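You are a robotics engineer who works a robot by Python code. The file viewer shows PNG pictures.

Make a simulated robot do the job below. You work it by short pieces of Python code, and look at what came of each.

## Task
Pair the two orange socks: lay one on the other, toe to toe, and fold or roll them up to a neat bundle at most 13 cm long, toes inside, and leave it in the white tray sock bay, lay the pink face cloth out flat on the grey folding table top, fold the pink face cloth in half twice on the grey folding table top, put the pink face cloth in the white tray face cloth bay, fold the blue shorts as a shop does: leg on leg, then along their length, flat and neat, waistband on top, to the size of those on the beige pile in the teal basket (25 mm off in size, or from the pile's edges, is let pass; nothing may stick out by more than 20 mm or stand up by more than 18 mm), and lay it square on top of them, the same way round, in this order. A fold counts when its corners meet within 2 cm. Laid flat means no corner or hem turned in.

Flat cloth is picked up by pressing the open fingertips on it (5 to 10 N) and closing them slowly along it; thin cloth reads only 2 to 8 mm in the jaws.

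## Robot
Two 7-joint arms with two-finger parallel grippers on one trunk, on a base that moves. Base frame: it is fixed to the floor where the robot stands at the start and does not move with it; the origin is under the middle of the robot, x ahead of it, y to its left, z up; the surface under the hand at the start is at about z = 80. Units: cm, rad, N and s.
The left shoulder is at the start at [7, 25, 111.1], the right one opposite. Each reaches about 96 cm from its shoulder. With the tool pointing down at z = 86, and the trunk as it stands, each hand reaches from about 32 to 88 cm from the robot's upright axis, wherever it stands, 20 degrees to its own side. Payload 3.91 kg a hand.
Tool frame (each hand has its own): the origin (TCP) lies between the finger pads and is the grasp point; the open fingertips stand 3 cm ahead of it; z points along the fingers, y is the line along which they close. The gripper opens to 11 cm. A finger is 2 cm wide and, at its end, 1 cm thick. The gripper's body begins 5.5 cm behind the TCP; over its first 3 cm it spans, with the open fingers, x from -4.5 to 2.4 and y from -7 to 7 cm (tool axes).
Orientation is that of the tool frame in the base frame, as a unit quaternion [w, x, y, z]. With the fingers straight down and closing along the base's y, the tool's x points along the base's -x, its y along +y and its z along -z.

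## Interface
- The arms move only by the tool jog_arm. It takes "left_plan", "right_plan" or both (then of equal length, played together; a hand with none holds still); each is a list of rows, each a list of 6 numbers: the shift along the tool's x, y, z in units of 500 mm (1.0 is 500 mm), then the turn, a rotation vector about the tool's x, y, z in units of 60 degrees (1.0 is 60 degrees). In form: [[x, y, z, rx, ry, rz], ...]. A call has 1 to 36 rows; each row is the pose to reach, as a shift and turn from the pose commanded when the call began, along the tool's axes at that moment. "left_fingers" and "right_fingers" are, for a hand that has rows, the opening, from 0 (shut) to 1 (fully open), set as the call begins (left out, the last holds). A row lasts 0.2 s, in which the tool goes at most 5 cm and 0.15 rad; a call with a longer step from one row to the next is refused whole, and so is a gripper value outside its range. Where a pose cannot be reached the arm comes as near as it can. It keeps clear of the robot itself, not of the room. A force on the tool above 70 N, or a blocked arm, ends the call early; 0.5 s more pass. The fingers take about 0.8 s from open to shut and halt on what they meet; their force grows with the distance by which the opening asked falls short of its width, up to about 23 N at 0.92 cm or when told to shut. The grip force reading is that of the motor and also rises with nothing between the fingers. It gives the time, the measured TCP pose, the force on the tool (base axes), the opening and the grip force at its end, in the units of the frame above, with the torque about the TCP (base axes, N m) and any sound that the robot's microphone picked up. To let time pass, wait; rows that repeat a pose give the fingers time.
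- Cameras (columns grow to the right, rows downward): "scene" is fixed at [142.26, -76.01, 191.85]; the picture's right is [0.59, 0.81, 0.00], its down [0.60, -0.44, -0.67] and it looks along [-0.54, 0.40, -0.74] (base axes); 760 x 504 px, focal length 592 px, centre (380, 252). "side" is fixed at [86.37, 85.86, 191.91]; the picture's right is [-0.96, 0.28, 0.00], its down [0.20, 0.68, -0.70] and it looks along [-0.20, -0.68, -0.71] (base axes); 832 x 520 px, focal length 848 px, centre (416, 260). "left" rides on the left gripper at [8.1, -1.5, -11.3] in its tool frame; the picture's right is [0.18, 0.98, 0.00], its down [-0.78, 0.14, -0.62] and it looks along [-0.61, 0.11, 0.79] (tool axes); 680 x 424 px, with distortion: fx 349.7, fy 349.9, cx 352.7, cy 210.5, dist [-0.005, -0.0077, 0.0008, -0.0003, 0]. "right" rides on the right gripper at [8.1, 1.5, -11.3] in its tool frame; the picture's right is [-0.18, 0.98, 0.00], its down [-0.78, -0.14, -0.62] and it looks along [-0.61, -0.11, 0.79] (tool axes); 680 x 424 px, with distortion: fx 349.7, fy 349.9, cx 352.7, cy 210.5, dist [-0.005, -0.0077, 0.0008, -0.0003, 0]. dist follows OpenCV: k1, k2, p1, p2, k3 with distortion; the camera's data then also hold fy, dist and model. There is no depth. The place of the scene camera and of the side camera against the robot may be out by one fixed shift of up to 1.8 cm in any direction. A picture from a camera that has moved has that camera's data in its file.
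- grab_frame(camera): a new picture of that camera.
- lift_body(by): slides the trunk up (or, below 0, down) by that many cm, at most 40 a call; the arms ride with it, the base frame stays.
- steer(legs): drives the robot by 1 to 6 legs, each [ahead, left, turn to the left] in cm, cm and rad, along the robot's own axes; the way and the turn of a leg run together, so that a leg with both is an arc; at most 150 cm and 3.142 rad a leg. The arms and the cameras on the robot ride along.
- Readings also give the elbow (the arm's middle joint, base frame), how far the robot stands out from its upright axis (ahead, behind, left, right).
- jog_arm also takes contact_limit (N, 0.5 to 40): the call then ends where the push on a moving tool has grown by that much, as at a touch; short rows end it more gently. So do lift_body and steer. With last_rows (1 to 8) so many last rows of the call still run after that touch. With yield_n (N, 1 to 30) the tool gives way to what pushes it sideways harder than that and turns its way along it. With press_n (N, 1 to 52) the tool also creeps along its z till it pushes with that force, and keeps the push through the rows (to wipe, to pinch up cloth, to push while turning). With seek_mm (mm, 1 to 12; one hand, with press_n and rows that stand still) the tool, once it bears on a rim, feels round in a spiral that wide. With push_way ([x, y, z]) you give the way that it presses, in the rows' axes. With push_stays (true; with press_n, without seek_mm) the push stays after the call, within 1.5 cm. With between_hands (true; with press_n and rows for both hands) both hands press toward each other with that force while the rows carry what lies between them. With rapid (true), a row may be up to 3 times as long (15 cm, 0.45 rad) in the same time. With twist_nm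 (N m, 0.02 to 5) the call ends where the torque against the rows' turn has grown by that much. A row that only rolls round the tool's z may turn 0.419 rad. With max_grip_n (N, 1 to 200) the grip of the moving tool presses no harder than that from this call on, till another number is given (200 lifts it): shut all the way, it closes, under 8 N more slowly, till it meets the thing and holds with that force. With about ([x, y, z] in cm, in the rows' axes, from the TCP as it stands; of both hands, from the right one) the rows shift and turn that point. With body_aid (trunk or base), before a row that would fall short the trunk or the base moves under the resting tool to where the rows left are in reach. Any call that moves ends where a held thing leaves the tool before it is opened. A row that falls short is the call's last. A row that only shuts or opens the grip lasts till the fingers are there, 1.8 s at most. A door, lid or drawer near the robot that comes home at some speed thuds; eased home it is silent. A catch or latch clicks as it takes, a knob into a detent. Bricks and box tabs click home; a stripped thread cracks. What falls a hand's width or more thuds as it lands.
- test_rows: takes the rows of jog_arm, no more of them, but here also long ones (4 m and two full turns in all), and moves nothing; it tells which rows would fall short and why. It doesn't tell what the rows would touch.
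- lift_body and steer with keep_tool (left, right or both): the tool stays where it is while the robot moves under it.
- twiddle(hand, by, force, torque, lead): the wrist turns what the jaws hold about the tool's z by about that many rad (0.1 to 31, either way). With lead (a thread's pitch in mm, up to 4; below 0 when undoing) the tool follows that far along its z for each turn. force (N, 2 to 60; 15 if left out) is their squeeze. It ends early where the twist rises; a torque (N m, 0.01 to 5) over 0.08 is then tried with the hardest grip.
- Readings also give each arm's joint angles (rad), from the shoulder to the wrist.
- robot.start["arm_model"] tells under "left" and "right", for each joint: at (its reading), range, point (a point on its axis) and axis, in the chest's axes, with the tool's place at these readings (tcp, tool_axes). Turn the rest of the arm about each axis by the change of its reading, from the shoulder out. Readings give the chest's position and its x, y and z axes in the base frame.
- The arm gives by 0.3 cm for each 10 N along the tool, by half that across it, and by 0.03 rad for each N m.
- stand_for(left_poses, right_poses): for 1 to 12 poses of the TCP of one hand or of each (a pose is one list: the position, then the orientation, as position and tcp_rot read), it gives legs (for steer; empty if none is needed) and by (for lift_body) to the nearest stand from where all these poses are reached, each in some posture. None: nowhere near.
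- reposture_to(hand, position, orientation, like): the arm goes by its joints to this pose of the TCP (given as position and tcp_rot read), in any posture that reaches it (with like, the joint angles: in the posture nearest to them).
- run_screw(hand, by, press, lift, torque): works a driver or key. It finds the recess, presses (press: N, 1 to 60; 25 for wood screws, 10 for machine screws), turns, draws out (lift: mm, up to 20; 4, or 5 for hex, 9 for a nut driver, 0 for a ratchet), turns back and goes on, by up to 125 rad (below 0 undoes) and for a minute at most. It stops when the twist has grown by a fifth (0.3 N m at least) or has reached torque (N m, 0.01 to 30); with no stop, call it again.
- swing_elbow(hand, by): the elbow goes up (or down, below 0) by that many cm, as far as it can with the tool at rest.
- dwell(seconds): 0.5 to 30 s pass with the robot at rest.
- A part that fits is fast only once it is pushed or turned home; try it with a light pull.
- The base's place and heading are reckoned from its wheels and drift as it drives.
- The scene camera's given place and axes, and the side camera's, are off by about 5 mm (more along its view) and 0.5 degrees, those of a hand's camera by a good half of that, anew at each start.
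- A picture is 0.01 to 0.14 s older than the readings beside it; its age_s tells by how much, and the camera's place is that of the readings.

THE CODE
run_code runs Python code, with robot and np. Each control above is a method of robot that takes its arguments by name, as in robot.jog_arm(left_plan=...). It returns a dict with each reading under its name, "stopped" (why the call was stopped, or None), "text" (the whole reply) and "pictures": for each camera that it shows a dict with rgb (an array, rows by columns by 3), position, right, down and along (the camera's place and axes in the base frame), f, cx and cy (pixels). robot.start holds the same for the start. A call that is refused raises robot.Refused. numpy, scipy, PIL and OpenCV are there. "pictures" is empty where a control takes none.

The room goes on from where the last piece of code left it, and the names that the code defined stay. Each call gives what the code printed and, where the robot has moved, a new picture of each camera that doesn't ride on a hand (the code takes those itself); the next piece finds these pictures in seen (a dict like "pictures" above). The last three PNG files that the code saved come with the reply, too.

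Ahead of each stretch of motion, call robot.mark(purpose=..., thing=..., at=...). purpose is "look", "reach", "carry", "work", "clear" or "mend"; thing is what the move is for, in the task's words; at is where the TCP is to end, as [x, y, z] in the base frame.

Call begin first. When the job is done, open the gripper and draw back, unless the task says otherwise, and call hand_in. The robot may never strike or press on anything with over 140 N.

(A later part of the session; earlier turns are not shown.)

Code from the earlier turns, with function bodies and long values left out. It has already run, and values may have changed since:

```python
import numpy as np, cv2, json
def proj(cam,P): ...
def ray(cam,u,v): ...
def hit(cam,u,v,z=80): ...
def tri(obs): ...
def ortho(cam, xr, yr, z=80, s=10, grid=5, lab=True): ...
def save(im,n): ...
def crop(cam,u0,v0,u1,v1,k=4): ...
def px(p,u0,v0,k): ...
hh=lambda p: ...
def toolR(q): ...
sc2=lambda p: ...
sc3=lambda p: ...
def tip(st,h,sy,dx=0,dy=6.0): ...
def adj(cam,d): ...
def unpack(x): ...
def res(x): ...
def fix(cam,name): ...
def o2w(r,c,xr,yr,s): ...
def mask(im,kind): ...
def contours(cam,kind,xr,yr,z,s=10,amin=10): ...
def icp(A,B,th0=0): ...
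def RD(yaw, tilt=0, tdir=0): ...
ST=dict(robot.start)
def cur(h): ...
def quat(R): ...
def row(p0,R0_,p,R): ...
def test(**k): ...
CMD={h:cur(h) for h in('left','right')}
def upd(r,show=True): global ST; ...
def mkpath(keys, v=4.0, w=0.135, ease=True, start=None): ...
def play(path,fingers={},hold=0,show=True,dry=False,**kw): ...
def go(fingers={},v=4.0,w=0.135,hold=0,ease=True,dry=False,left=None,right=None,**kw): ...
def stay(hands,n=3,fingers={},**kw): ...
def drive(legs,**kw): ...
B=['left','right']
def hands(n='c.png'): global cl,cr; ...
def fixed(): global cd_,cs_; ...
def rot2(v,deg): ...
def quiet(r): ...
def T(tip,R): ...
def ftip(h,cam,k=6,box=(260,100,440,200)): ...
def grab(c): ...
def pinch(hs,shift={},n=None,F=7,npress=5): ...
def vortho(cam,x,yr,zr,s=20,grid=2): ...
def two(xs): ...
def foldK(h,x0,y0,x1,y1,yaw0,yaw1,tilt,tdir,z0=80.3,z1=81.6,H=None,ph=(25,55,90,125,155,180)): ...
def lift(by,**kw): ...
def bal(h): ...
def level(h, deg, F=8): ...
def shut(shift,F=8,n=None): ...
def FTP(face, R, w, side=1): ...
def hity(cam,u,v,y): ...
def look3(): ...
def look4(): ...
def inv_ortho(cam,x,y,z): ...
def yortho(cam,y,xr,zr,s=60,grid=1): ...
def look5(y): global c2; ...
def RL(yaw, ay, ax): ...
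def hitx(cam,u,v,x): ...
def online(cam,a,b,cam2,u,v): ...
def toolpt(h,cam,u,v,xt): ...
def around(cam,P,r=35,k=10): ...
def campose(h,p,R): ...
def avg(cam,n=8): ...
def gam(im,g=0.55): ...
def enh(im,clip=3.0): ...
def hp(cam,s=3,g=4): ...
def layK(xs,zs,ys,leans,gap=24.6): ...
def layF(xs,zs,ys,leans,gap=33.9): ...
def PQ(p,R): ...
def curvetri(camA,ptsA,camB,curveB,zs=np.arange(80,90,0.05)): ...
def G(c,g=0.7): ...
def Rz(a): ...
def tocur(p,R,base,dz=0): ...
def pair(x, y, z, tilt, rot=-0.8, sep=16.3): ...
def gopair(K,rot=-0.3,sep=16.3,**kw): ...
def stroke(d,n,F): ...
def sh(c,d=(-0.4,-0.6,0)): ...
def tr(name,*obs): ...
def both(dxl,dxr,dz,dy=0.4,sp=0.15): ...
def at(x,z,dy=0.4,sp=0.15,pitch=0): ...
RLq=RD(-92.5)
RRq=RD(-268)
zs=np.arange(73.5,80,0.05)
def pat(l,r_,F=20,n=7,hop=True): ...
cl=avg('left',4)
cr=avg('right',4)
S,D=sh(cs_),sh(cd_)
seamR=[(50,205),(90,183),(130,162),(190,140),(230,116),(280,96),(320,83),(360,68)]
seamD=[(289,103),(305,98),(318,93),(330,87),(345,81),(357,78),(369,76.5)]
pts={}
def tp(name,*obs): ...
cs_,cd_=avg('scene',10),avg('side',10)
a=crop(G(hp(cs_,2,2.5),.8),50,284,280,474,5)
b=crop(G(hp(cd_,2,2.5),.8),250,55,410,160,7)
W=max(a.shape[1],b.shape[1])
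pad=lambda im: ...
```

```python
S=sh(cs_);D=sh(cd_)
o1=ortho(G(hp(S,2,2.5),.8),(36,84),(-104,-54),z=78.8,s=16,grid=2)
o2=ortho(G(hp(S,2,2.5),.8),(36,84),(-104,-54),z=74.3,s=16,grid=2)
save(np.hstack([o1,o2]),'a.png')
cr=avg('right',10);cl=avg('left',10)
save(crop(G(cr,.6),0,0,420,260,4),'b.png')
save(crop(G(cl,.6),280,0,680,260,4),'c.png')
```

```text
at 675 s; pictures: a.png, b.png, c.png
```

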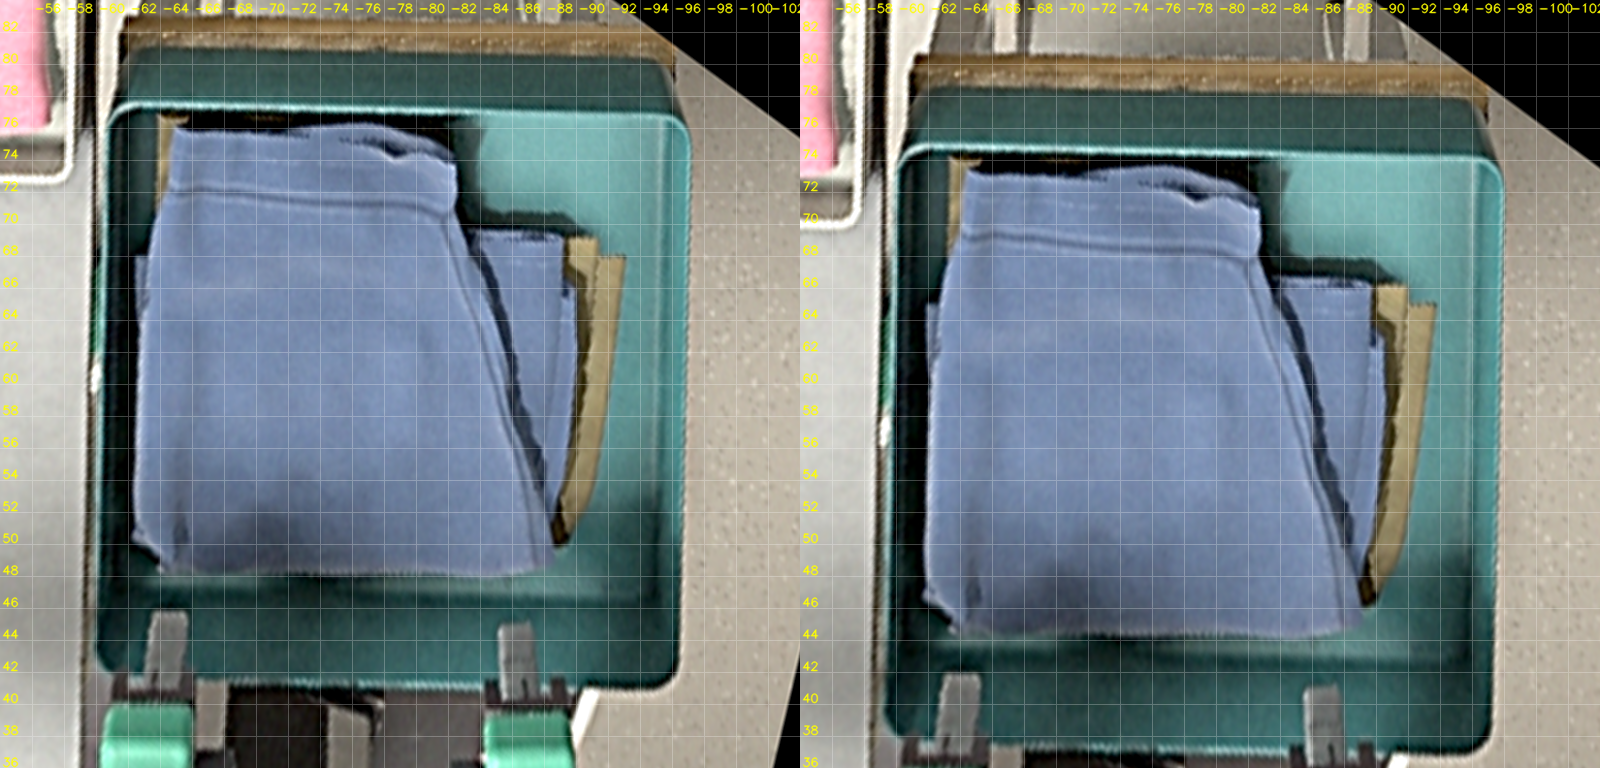

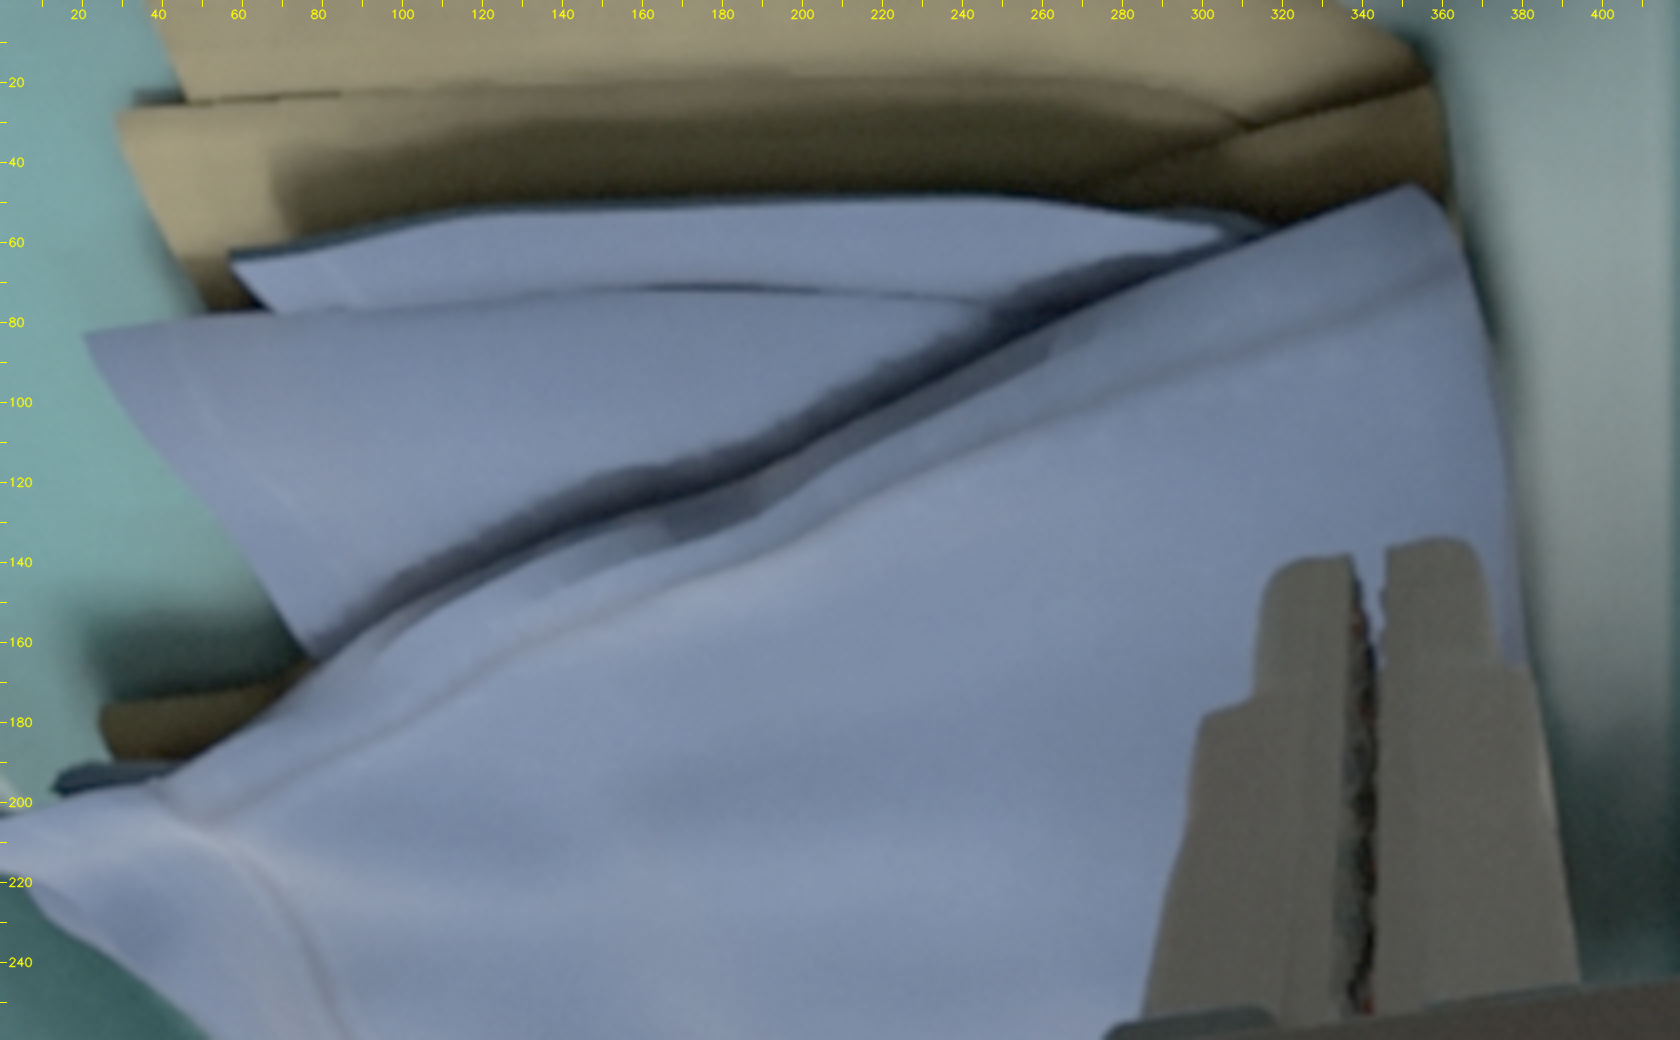

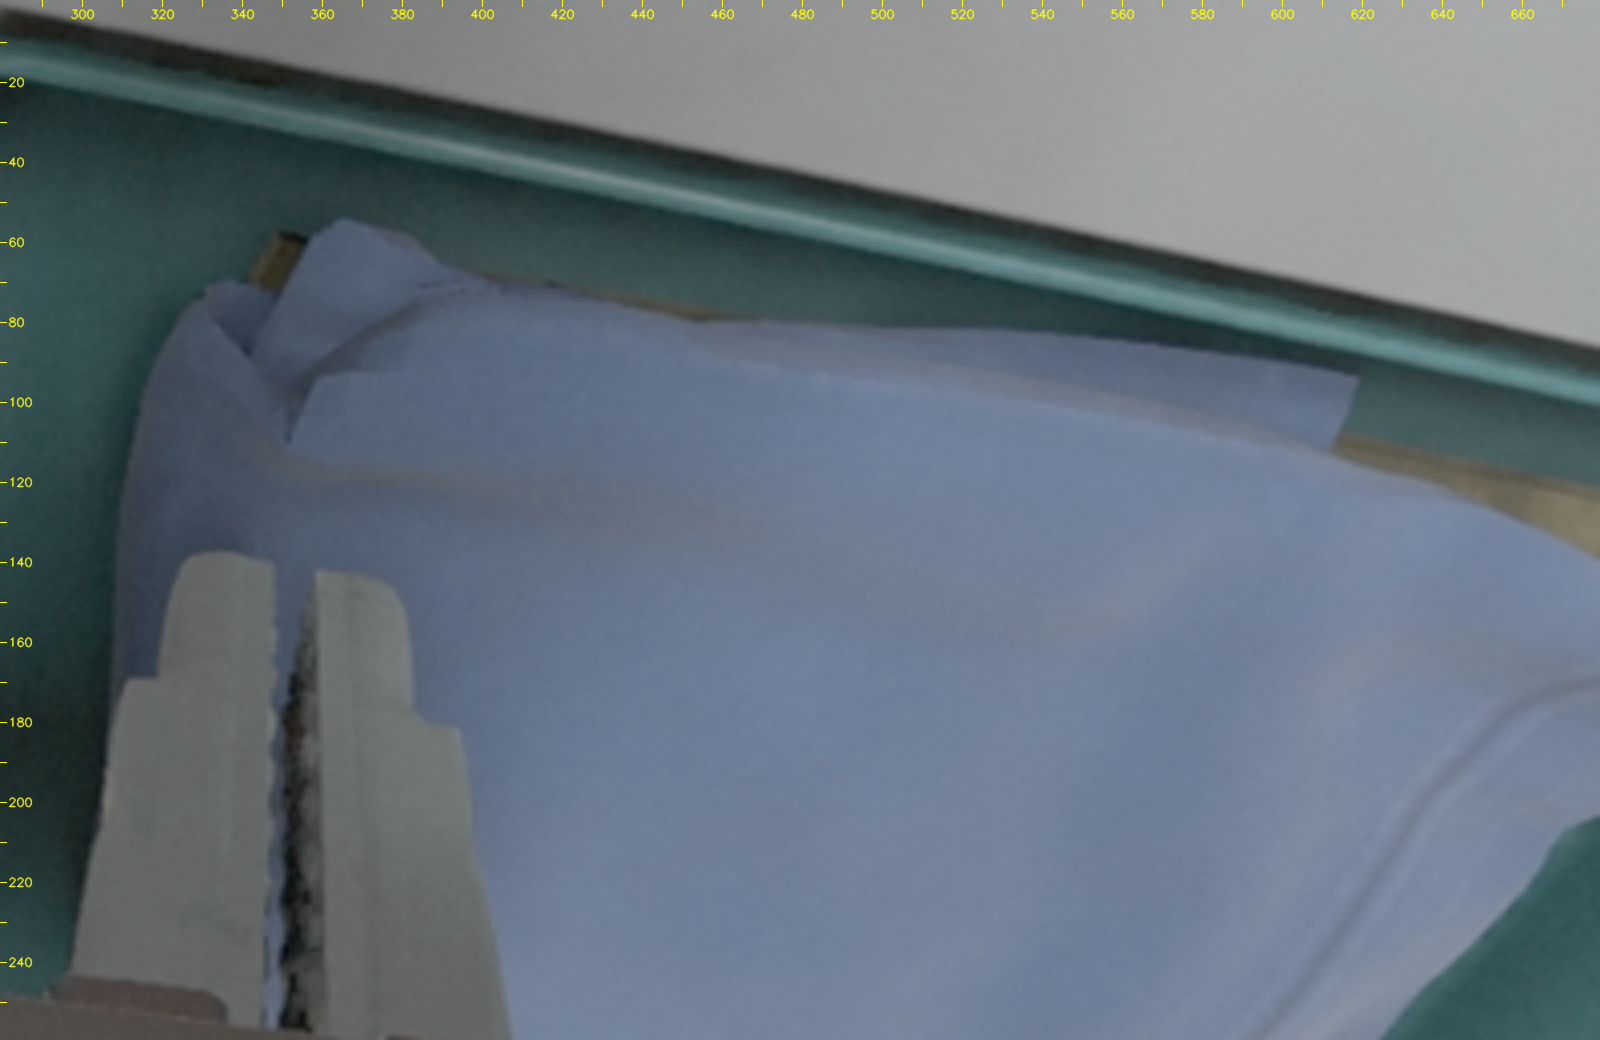

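```python
np.set_printoptions(precision=2,suppress=True)
print('lower leg');[print(hit(cr,u,v,74.6)) for u,v in((57,63),(90,56),(120,51),(160,49),(200,48),(250,48),(300,54))]
print('upper leg');[print(hit(cr,u,v,75.2)) for u,v in((21,83),(70,77),(120,73),(160,71),(200,71),(245,74))]
print('waist half');[print(hit(cr,u,v,76.0)) for u,v in((40,193),(80,165),(120,140),(160,125),(200,110),(250,85),(300,63),(352,45))]
print('pile top');[print(hit(cr,u,v,73.3)) for u,v in((29,28),(120,21),(200,19),(280,20),(357,21))]
print({k:v for k,v in ST.items() if k not in('pictures','text')})
o=[ortho(G(cr,.6),(42,70),(-98,-80),z=z,s=30,grid=1) for z in(74.6,75.2,76)]
save(np.hstack(o),'a.png')
for yaw in(-360,-180):
    print(yaw, go(right=[((53,-89,85),RD((yaw-268)/2)),((57,-90.2,82),RD(yaw)),((57,-90.2,77.6),RD(yaw))],dry=True)['text'])
```

```text
lower leg
[ 63.64 -90.29  74.6 ]
[ 61.4  -90.35  74.6 ]
[ 59.46 -90.33  74.6 ]
[ 57.05 -90.08  74.6 ]
[ 54.7  -89.79  74.6 ]
[ 51.79 -89.36  74.6 ]
[ 48.97 -88.62  74.6 ]
upper leg
[ 66.12 -89.66  75.2 ]
[ 62.87 -89.51  75.2 ]
[ 59.73 -89.27  75.2 ]
[ 57.3  -89.02  75.2 ]
[ 54.95 -88.68  75.2 ]
[ 52.36 -88.12  75.2 ]
waist half
[ 69.6  -82.44  76.  ]
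[ 65.23 -84.16  76.  ]
[ 61.48 -85.5   76.  ]
[ 58.41 -86.09  76.  ]
[ 55.51 -86.66  76.  ]
[ 52.01 -87.68  76.  ]
[ 48.83 -88.47  76.  ]
[ 45.81 -88.98  76.  ]
pile top
[ 65.15 -92.25  73.3 ]
[ 59.4  -91.72  73.3 ]
[ 54.62 -91.1   73.3 ]
[ 49.93 -90.36  73.3 ]
[ 45.42 -89.65  73.3 ]
{'stopped': None, 'clock': 675.4, 'left_position': [47.05, -64.99, 84.9], 'left_tcp_rot': [0.001, 0.722, 0.692, 0.002], 'left_wrist_force': [0.2, -0.2, 0.2], 'left_wrist_torque': [0.02, 0.03, 0.0], 'left_grip_width': 0.33, 'left_grasp_force': 0.0, 'left_joint angles': [1.367, 0.855, -1.871, 2.211, 1.171, -1.3, 0.145], 'left_elbow': [51.3, -29.81, 114.81], 'right_position': [46.5, -85.53, 85.1], 'right_tcp_rot': [0.0, 0.72, -0.693, 0.0], 'right_wrist_force': [-0.1, -0.1, -0.3], 'right_wrist_torque': [0.01, -0.03, -0.03], 'right_grip_width': 0.2, 'right_grasp_force': 0.1, 'right_joint angles': [1.051, 0.354, -1.433, 1.85, -2.056, 1.648, 2.653], 'right_elbow': [28.38, -117.99, 102.29], 'trunk travel left (down, up)': [-64.5, 29.5], 'robot x, y, heading': [2.52, -70.22, -0.321], 'stands out': [53.0, 29.0, 62.0, 44.0], 'chest position': [2.36, -70.17, 121.0], 'chest axes': [[0.9483, -0.3173, -0.0037], [0.3173, 0.9483, -0.0007], [0.0037, -0.0005, 1.0]], 'arm_model': {'left': {'at': [2.1211, 0.37053, -1.68145, 1.50186, 2.07572, -1.70222, 1.1287], 'range': [[-1.15192, 2.96706], [-0.40143, 2.56563], [-2.56563, 2.56563], [0.03491, 2.51327], [-2.86234, 2.86234], [-2.00713, 2.00713], [-3.00197, 3.00197]], 'point': [[6.56, 17.56, 0.04], [6.56, 25.12, 0.03], [16.08, 29.47, 5.92], [39.0, 37.77, 19.83], [45.47, 27.97, 22.34], [55.99, 5.35, 25.61], [56.0, 5.36, 20.11]], 'axis': [[0.0, -1.0, 0.001], [-0.5263, 0.0009, 0.8503], [-0.7926, -0.3626, -0.4902], [0.4891, 0.102, -0.8662], [-0.4178, 0.8992, -0.1301], [-0.9067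, -0.4217, -0.0032], [-0.0025, -0.0022, 1.0]], 'slides': [False, False, False, False, False, False, False], 'tcp': [56.03, 5.39, 6.61], 'tool_axes': [[-1.0, 0.0067, -0.0025], [0.0067, 1.0, 0.0022], [0.0025, 0.0022, -1.0]]}, 'right': {'at': [2.37295, 0.89588, -2.09631, 1.58598, -1.10078, 1.69786, -2.56005], 'range': [[-1.15192, 2.96706], [-0.40143, 2.56563], [-2.56563, 2.56563], [0.03491, 2.51327], [-2.86234, 2.86234], [-2.00713, 2.00713], [-3.00197, 3.00197]], 'point': [[6.56, -17.32, 0.08], [6.56, -24.88, 0.09], [11.76, -34.25, 5.51], [25.53, -55.01, 18.43], [36.16, -50.02, 20.91], [56.86, -36.12, 24.25], [56.91, -36.12, 18.75]], 'axis': [[0.0, -1.0, 0.001], [0.7216, -0.0007, -0.6923], [0.4326, -0.7803, 0.4517], [-0.3531, 0.3143, 0.8812], [0.8229, 0.5524, 0.1327], [-0.5568, 0.8307, -0.0055], [0.008, -0.0012, -1.0]], 'slides': [False, False, False, False, False, False, False], 'tcp': [57.02, -36.14, 5.25], 'tool_axes': [[-0.9999, -0.009, -0.008], [-0.009, 1.0, -0.0013], [0.008, -0.0012, -1.0]]}}, "left joints allow a turn about the tool's z of": [3.316, -2.967], "right joints allow a turn about the tool's z of": [0.524, -5.76], 'stopped in row 5 (right hand)': "the force on the tool changed by as much as was asked; the commanded pose now lies on the row's line, as far along as the tool got", 'left_mean force': [-1.69, 0.98, 15.33], 'left_still pressing with': 4, 'right_mean force': [-0.74, -1.45, 13.6], 'right_still pressing with': 4, 'right hand out of reach, approached as far as the arm can': 'row 3 (row 3: joint 4 at its end (1 is at the shoulder); short by 1.2 cm and 0.0 rad)', 'stopped in row 9 (right hand)': "the force on the tool changed by as much as was asked; the commanded pose now lies on the row's line, as far along as the tool got", 'stopped in row 1 (right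 hand)': 'the held thing left the tool; the commanded pose is now the measured one', 'stopped in row 12 (right hand)': "the force on the tool changed by as much as was asked; the commanded pose now lies on the row's line, as far along as the tool got"}
15 rows: right hand would fall short: row 9, 10, 11, 12, 13, 14, 15 (row 9: joint 6, 7 at its end (1 is at the shoulder); short by 0.7 cm and 0.105 rad; another posture of the arm reaches the last pose; with body_aid the robot looks for a place from which the rows are in reach)
-360 right hand would fall short: row 9, 10, 11, 12, 13, 14, 15 (row 9: joint 6, 7 at its end (1 is at the shoulder); short by 0.7 cm and 0.105 rad; another posture of the arm reaches the last pose; with body_aid the robot looks for a place from which the rows are in reach)
14 rows: every row is in reach
-180 every row is in reach
at 675 s; pictures: scene, side, a.png
```

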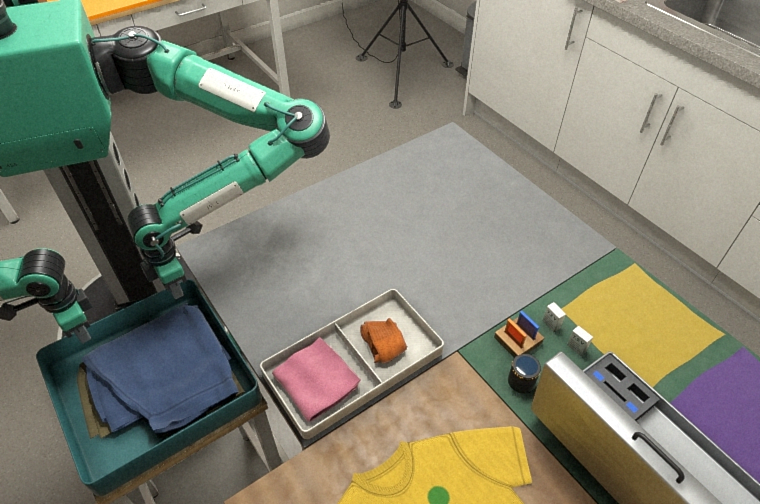

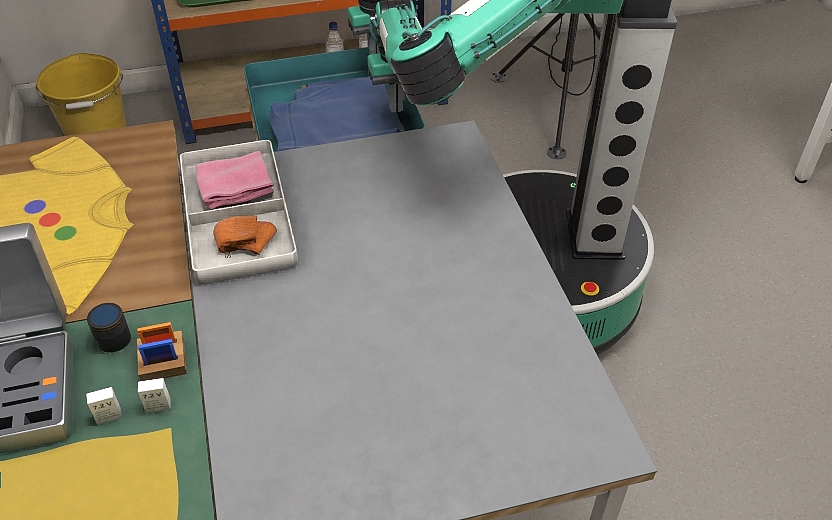

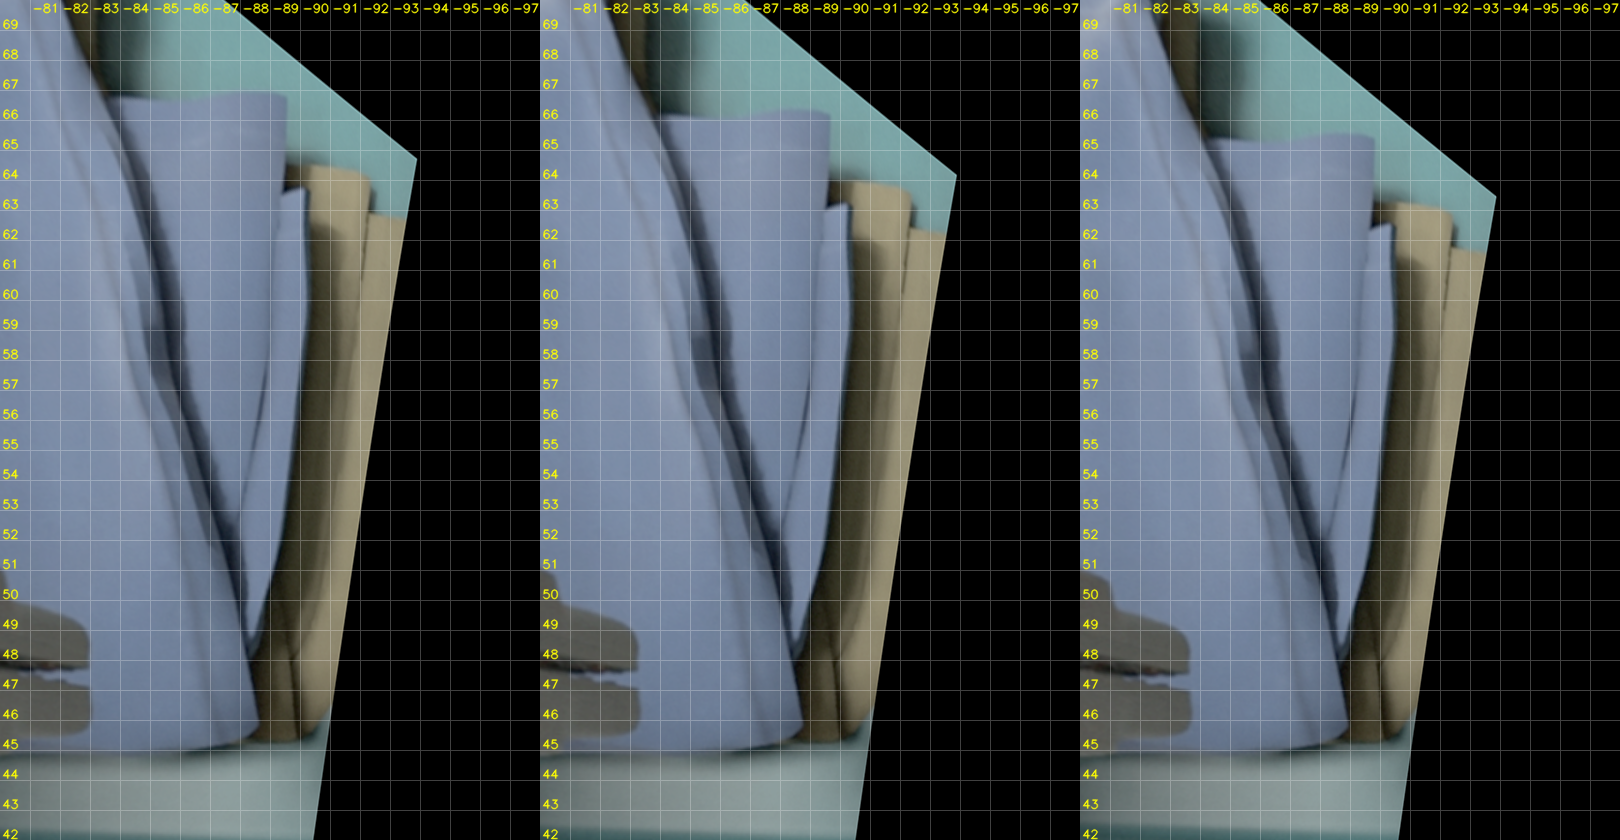

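```python
cl0=cl; cs0=cs_
Rq=RD(-185,4,90)
robot.mark(purpose='mend',thing='blue shorts, to lie square on the beige pile',at=[57.5,-89.7,77.4])
kw=dict(right=[((53,-88,84.3),RD(-222)),((57.5,-89.7,80.6),Rq),((57.5,-89.7,78.4),Rq)])
t=go(dry=True,**kw); assert 'every row' in t['text']
go(v=2.2,fingers={'right':3.4},**kw)
r=stay(['right'],5,press_n=7,push_stays=True)
cr=avg('right',4); save(crop(G(cr,.6),160,0,560,260,3),'a.png')
print(cur('right')[0],ST['right_wrist_force'],ST['right_wrist_torque'],ST['right_grip_width'])
```

```text
13 rows: every row is in reach
t=679.1 stopped=None
 left p=[47.05, -64.98, 84.87] F=[0.2, -0.5, 0.4] w=0.33 g=0.1
 right p=[57.48, -89.71, 78.13] F=[-0.7, -0.5, -0.1] w=3.4 g=0.0
  note: ["right joints allow a turn about the tool's z of: [2.618, -3.84]"]
t=680.3 stopped=None
 left p=[47.02, -64.98, 84.88] F=[0.3, -0.6, 0.3] w=0.33 g=0.0
 right p=[57.53, -89.61, 77.47] F=[-0.5, -1.5, 6.7] w=3.4 g=0.1
  note: ["right joints allow a turn about the tool's z of: [2.618, -3.84]"]
[ 57.53 -89.61  77.47] [-0.5, -1.5, 6.7] [0.22, -0.07, -0.02] 3.4
at 680 s; pictures: scene, side, a.png
```

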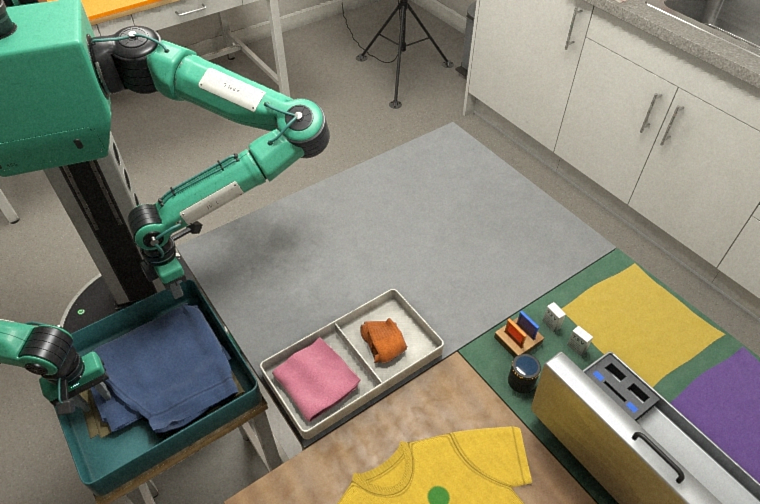

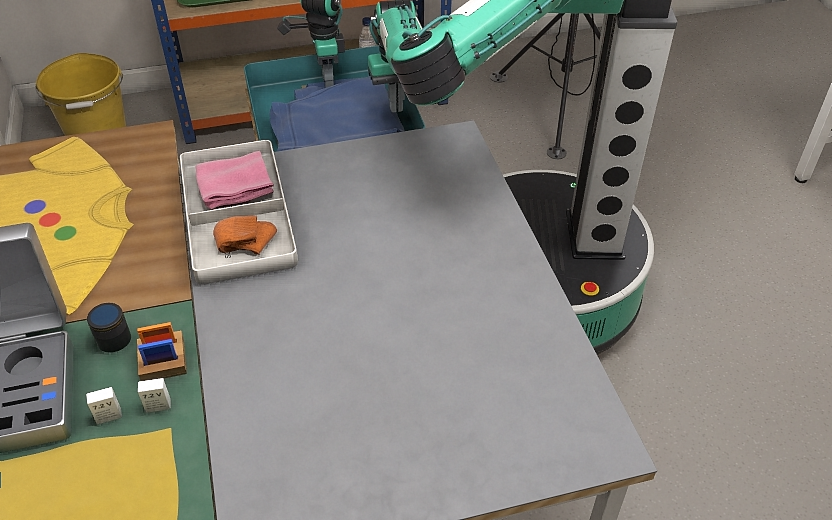

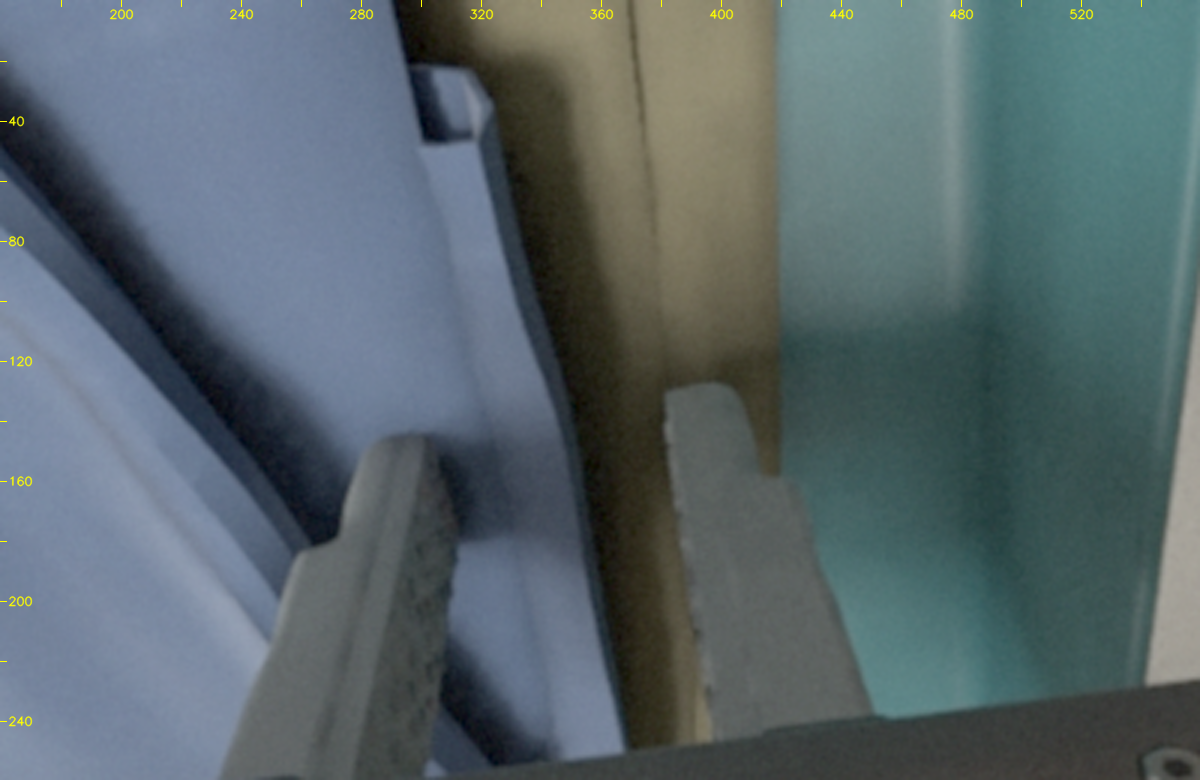

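```python
robot.mark(purpose='mend',thing='blue shorts, grip the legs\' outer edge',at=[57.6,-88.4,77.5])
r=shut({'right':(0.11,1.25,0)},F=7)
cr=avg('right',4); save(crop(G(cr,.6),160,0,560,260,3),'a.png')
print(cur('right')[0],ST['right_wrist_force'],ST['right_wrist_torque'],ST['right_grip_width'],CMD['right'][0])
```

```text
t=682.8 stopped=None
 left p=[47.02, -65.0, 84.89] F=[0.1, -0.2, 0.4] w=0.33 g=0.1
 right p=[57.71, -88.54, 77.53] F=[-1.8, -3.0, 7.3] w=0.72 g=6.9
  note: ["right joints allow a turn about the tool's z of: [2.618, -3.84]"]
[ 57.71 -88.54  77.53] [-1.8, -3.0, 7.3] [-0.04, -0.06, -0.03] 0.72 [ 57.71 -88.52  77.31]
at 683 s; pictures: scene, side, a.png
```

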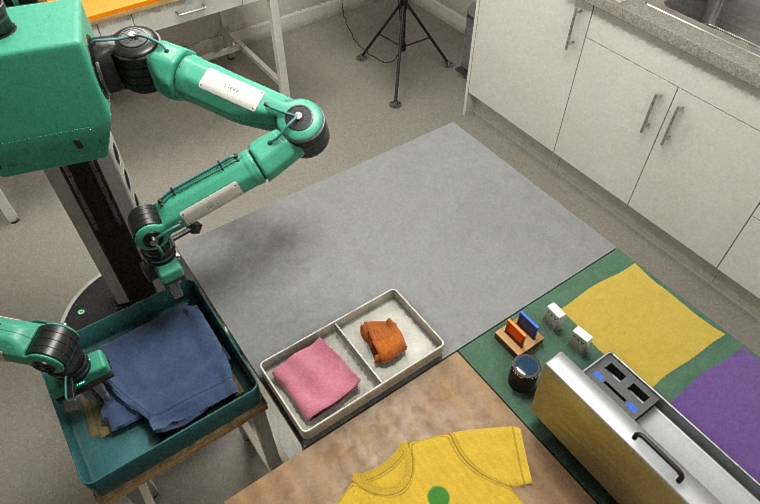

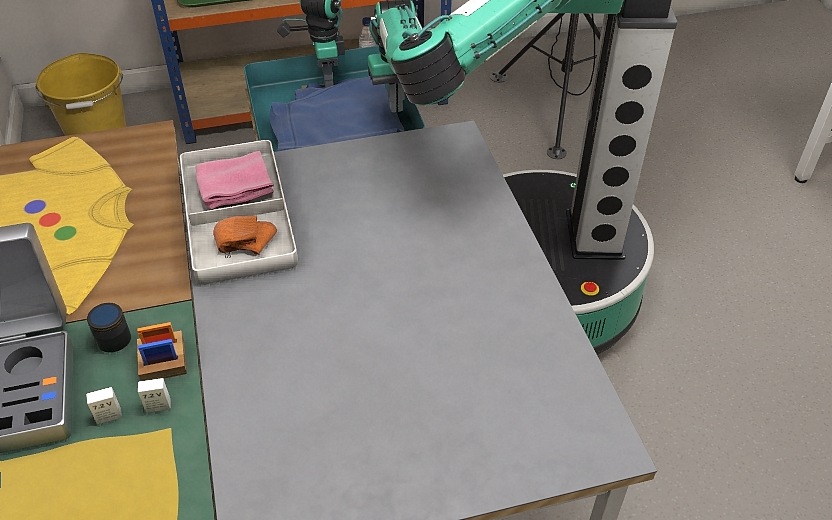

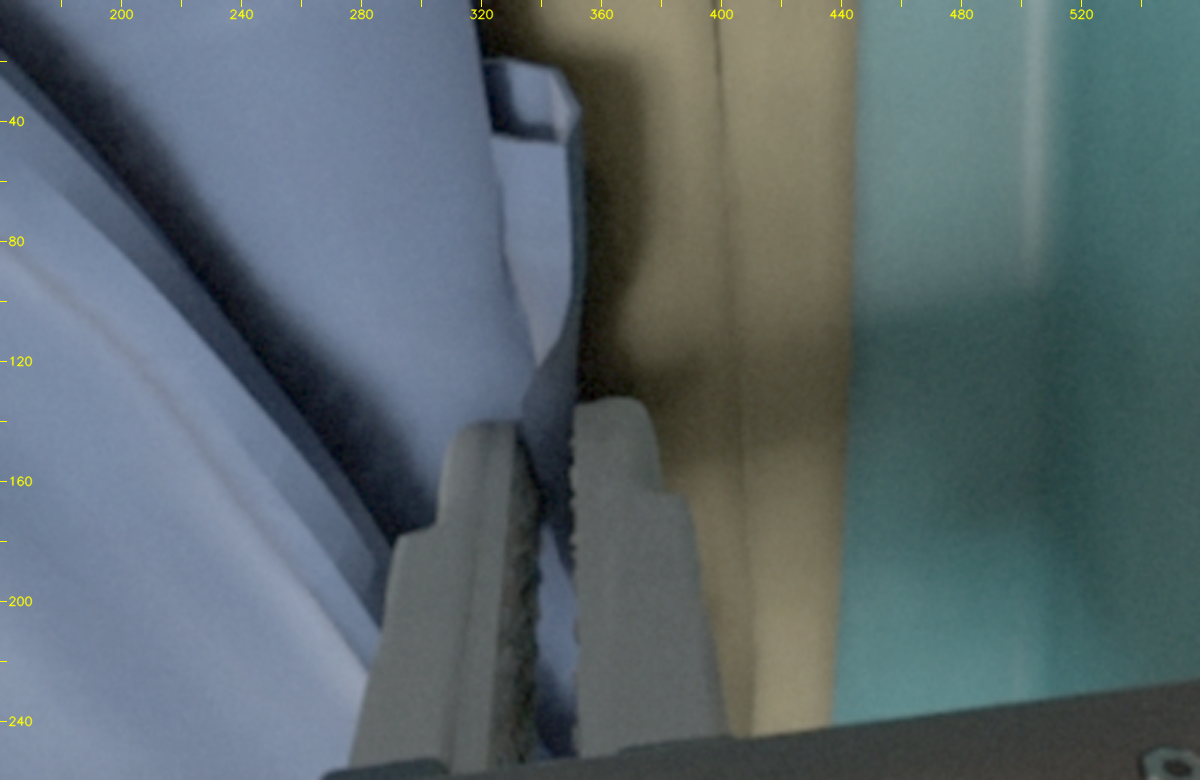

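```python
robot.mark(purpose='mend',thing='blue shorts, draw square onto the beige pile',at=[57.7,-90.2,78.2])
go(right=[((57.7,-88.65,78.1),Rq),((57.65,-90.15,78.2),Rq)],v=0.5,fingers={'right':0},max_grip_n=18,hold=1)
cr=avg('right',4); cl=avg('left',6); cs_=avg('scene',6)
save(np.vstack([crop(G(cl0,.6),280,0,680,200,3),crop(G(cl,.6),280,0,680,200,3)]),'b.png')
save(crop(G(cr,.6),160,0,560,260,3),'a.png')
save(np.hstack([ortho(G(hp(sh(c),2,2.5),.8),(40,80),(-100,-56),z=75.5,s=16,grid=2) for c in(cs0,cs_)]),'c.png')
```

```text
t=684.6 stopped=None
 left p=[47.05, -64.97, 84.88] F=[0.2, -0.1, 0.4] w=0.33 g=0.1
 right p=[57.58, -89.98, 78.18] F=[-0.1, 1.7, -0.5] w=0.23 g=23.1
  note: ["right joints allow a turn about the tool's z of: [2.618, -3.84]"]
at 685 s; pictures: scene, side, b.png, a.png, c.png
```

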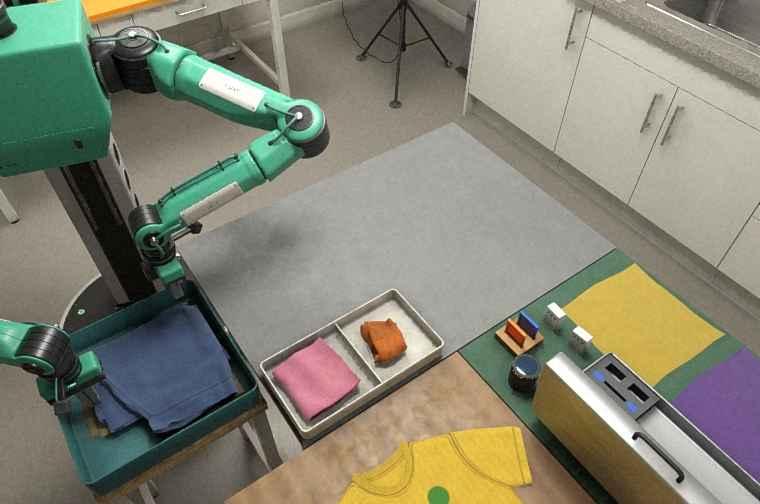

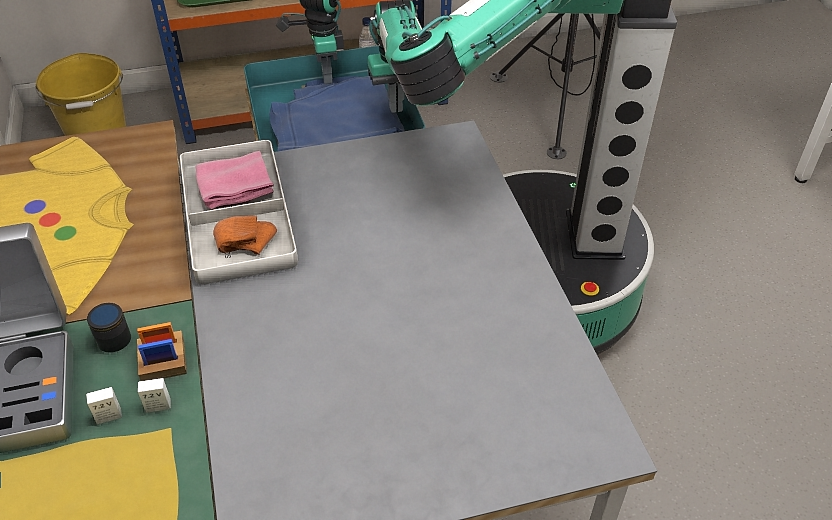

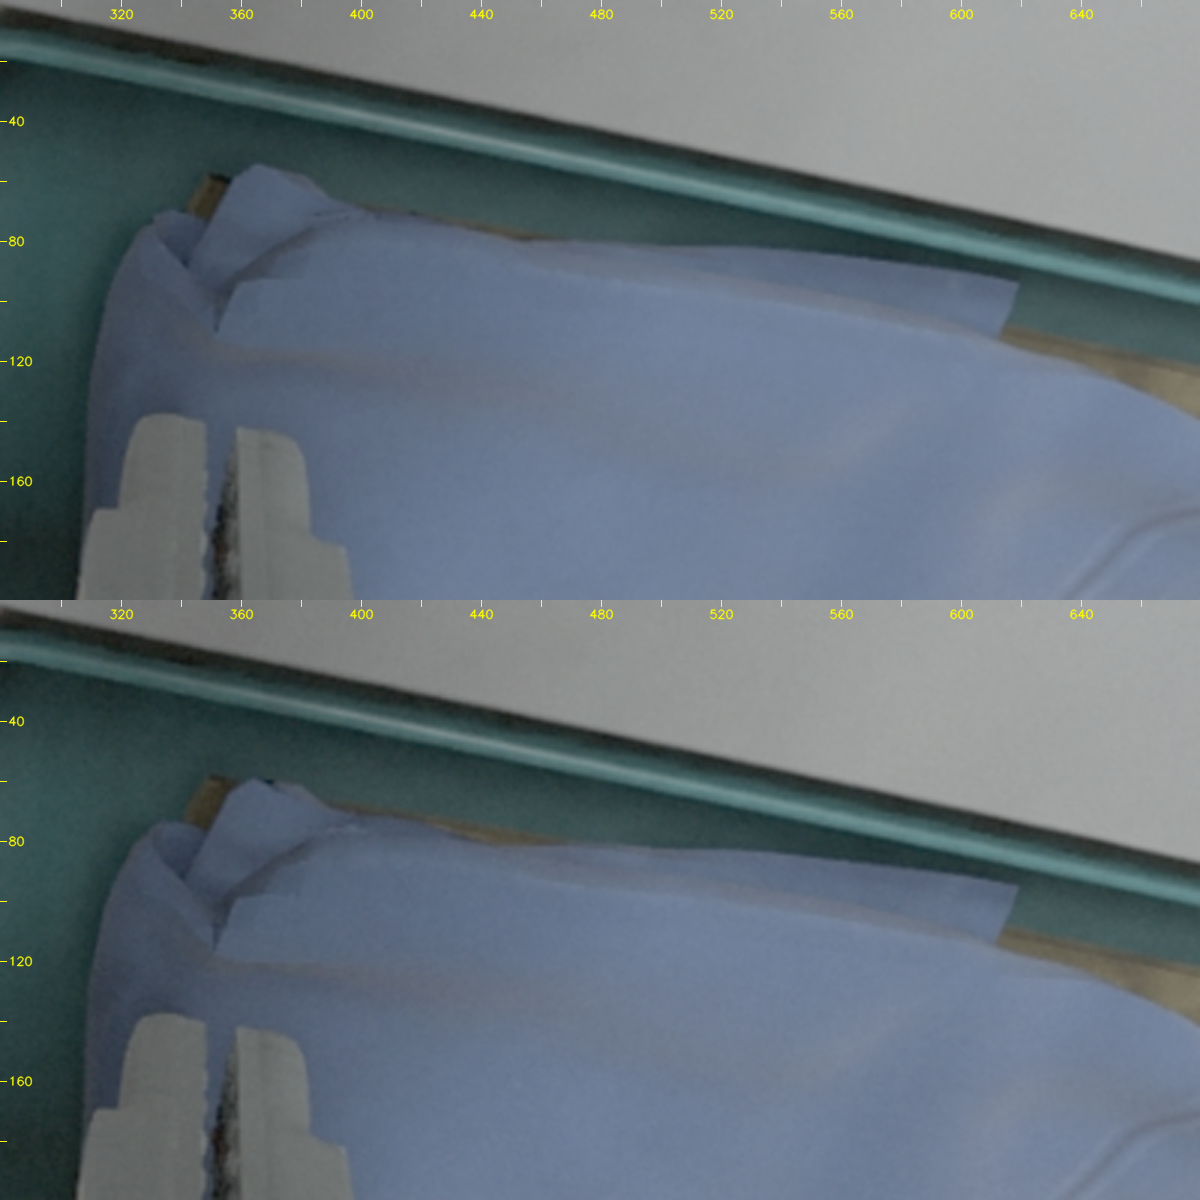

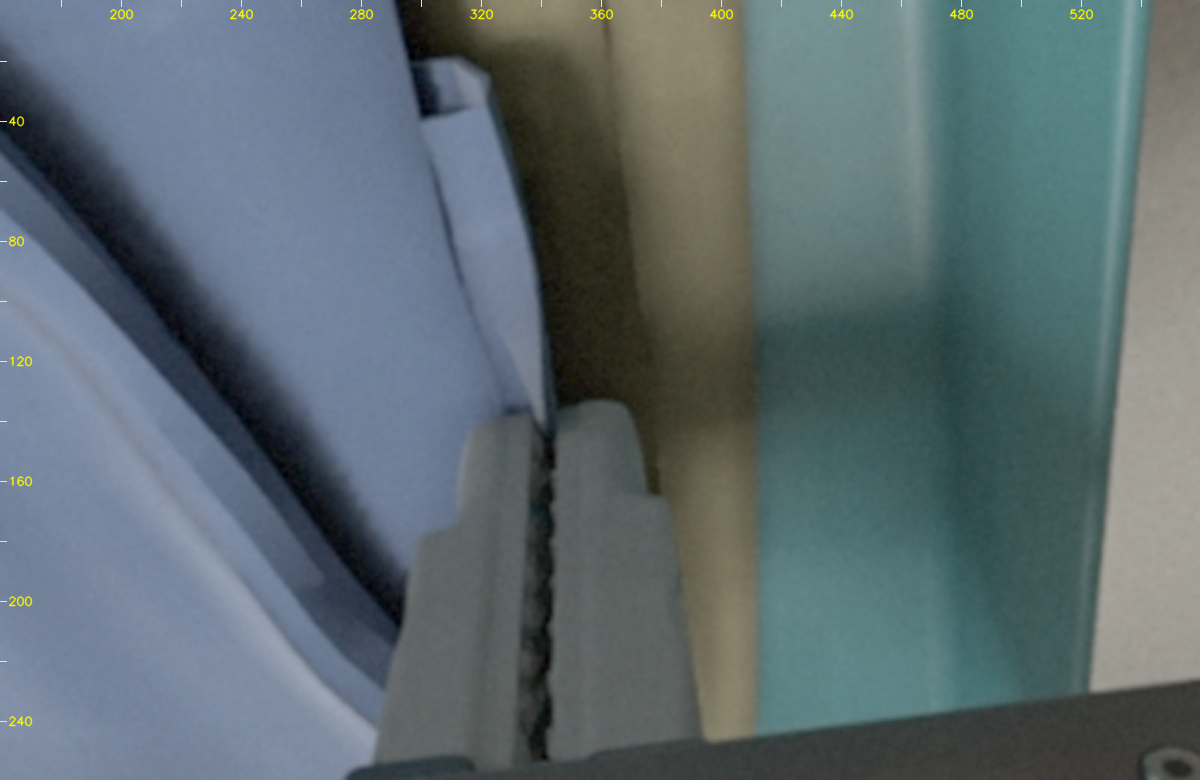

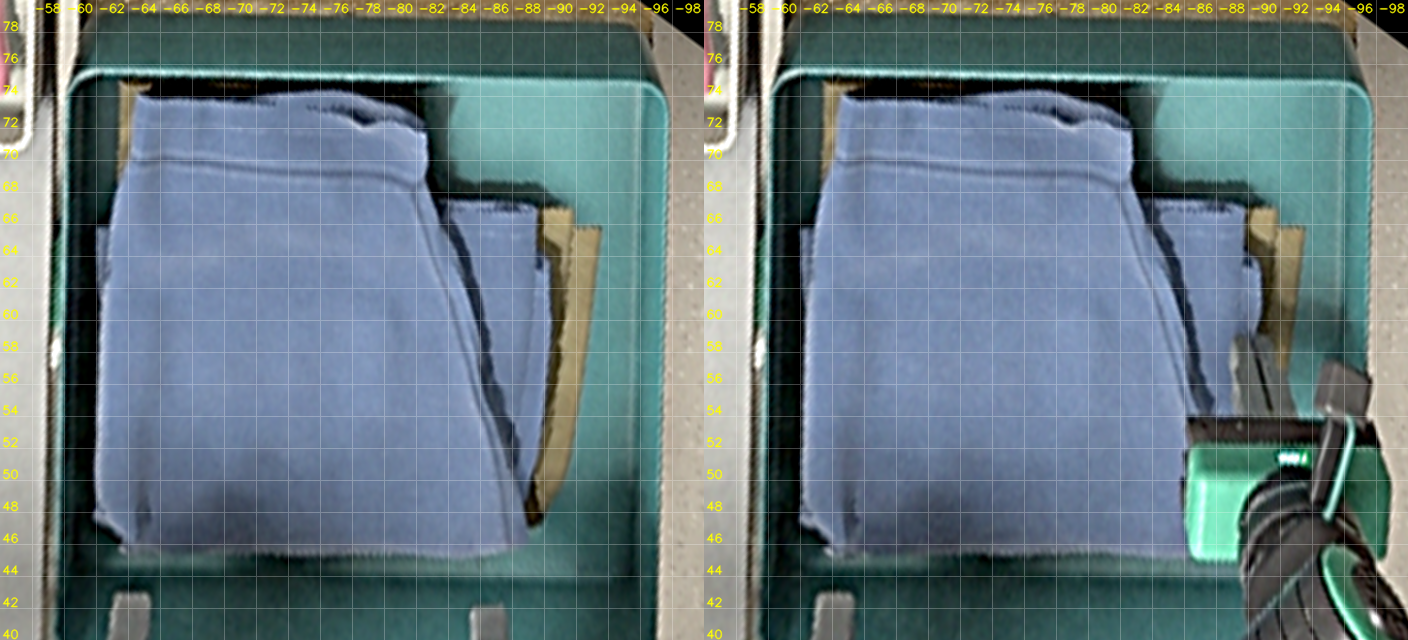

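```python
robot.mark(purpose='mend',thing='blue shorts, draw square onto the beige pile',at=[57.3,-91.4,78.1])
go(right=[((57.3,-91.4,78.1),Rq)],v=0.45,hold=1)
cr=avg('right',4); cl=avg('left',6); cs_=avg('scene',6)
save(np.vstack([crop(G(cl0,.6),280,0,680,200,3),crop(G(cl,.6),280,0,680,200,3)]),'b.png')
save(crop(G(cr,.6),160,0,560,260,3),'a.png')
save(np.hstack([ortho(G(hp(sh(c),2,2.5),.8),(40,80),(-100,-56),z=75.5,s=16,grid=2) for c in(cs0,cs_)]),'c.png')
```

```text
t=685.9 stopped=None
 left p=[47.05, -64.98, 84.87] F=[0.3, -0.2, 0.5] w=0.33 g=0.1
 right p=[57.26, -91.26, 78.11] F=[-0.3, 1.7, -0.1] w=0.23 g=22.9
  note: ["right joints allow a turn about the tool's z of: [2.618, -3.84]"]
at 686 s; pictures: scene, side, b.png, a.png, c.png
```

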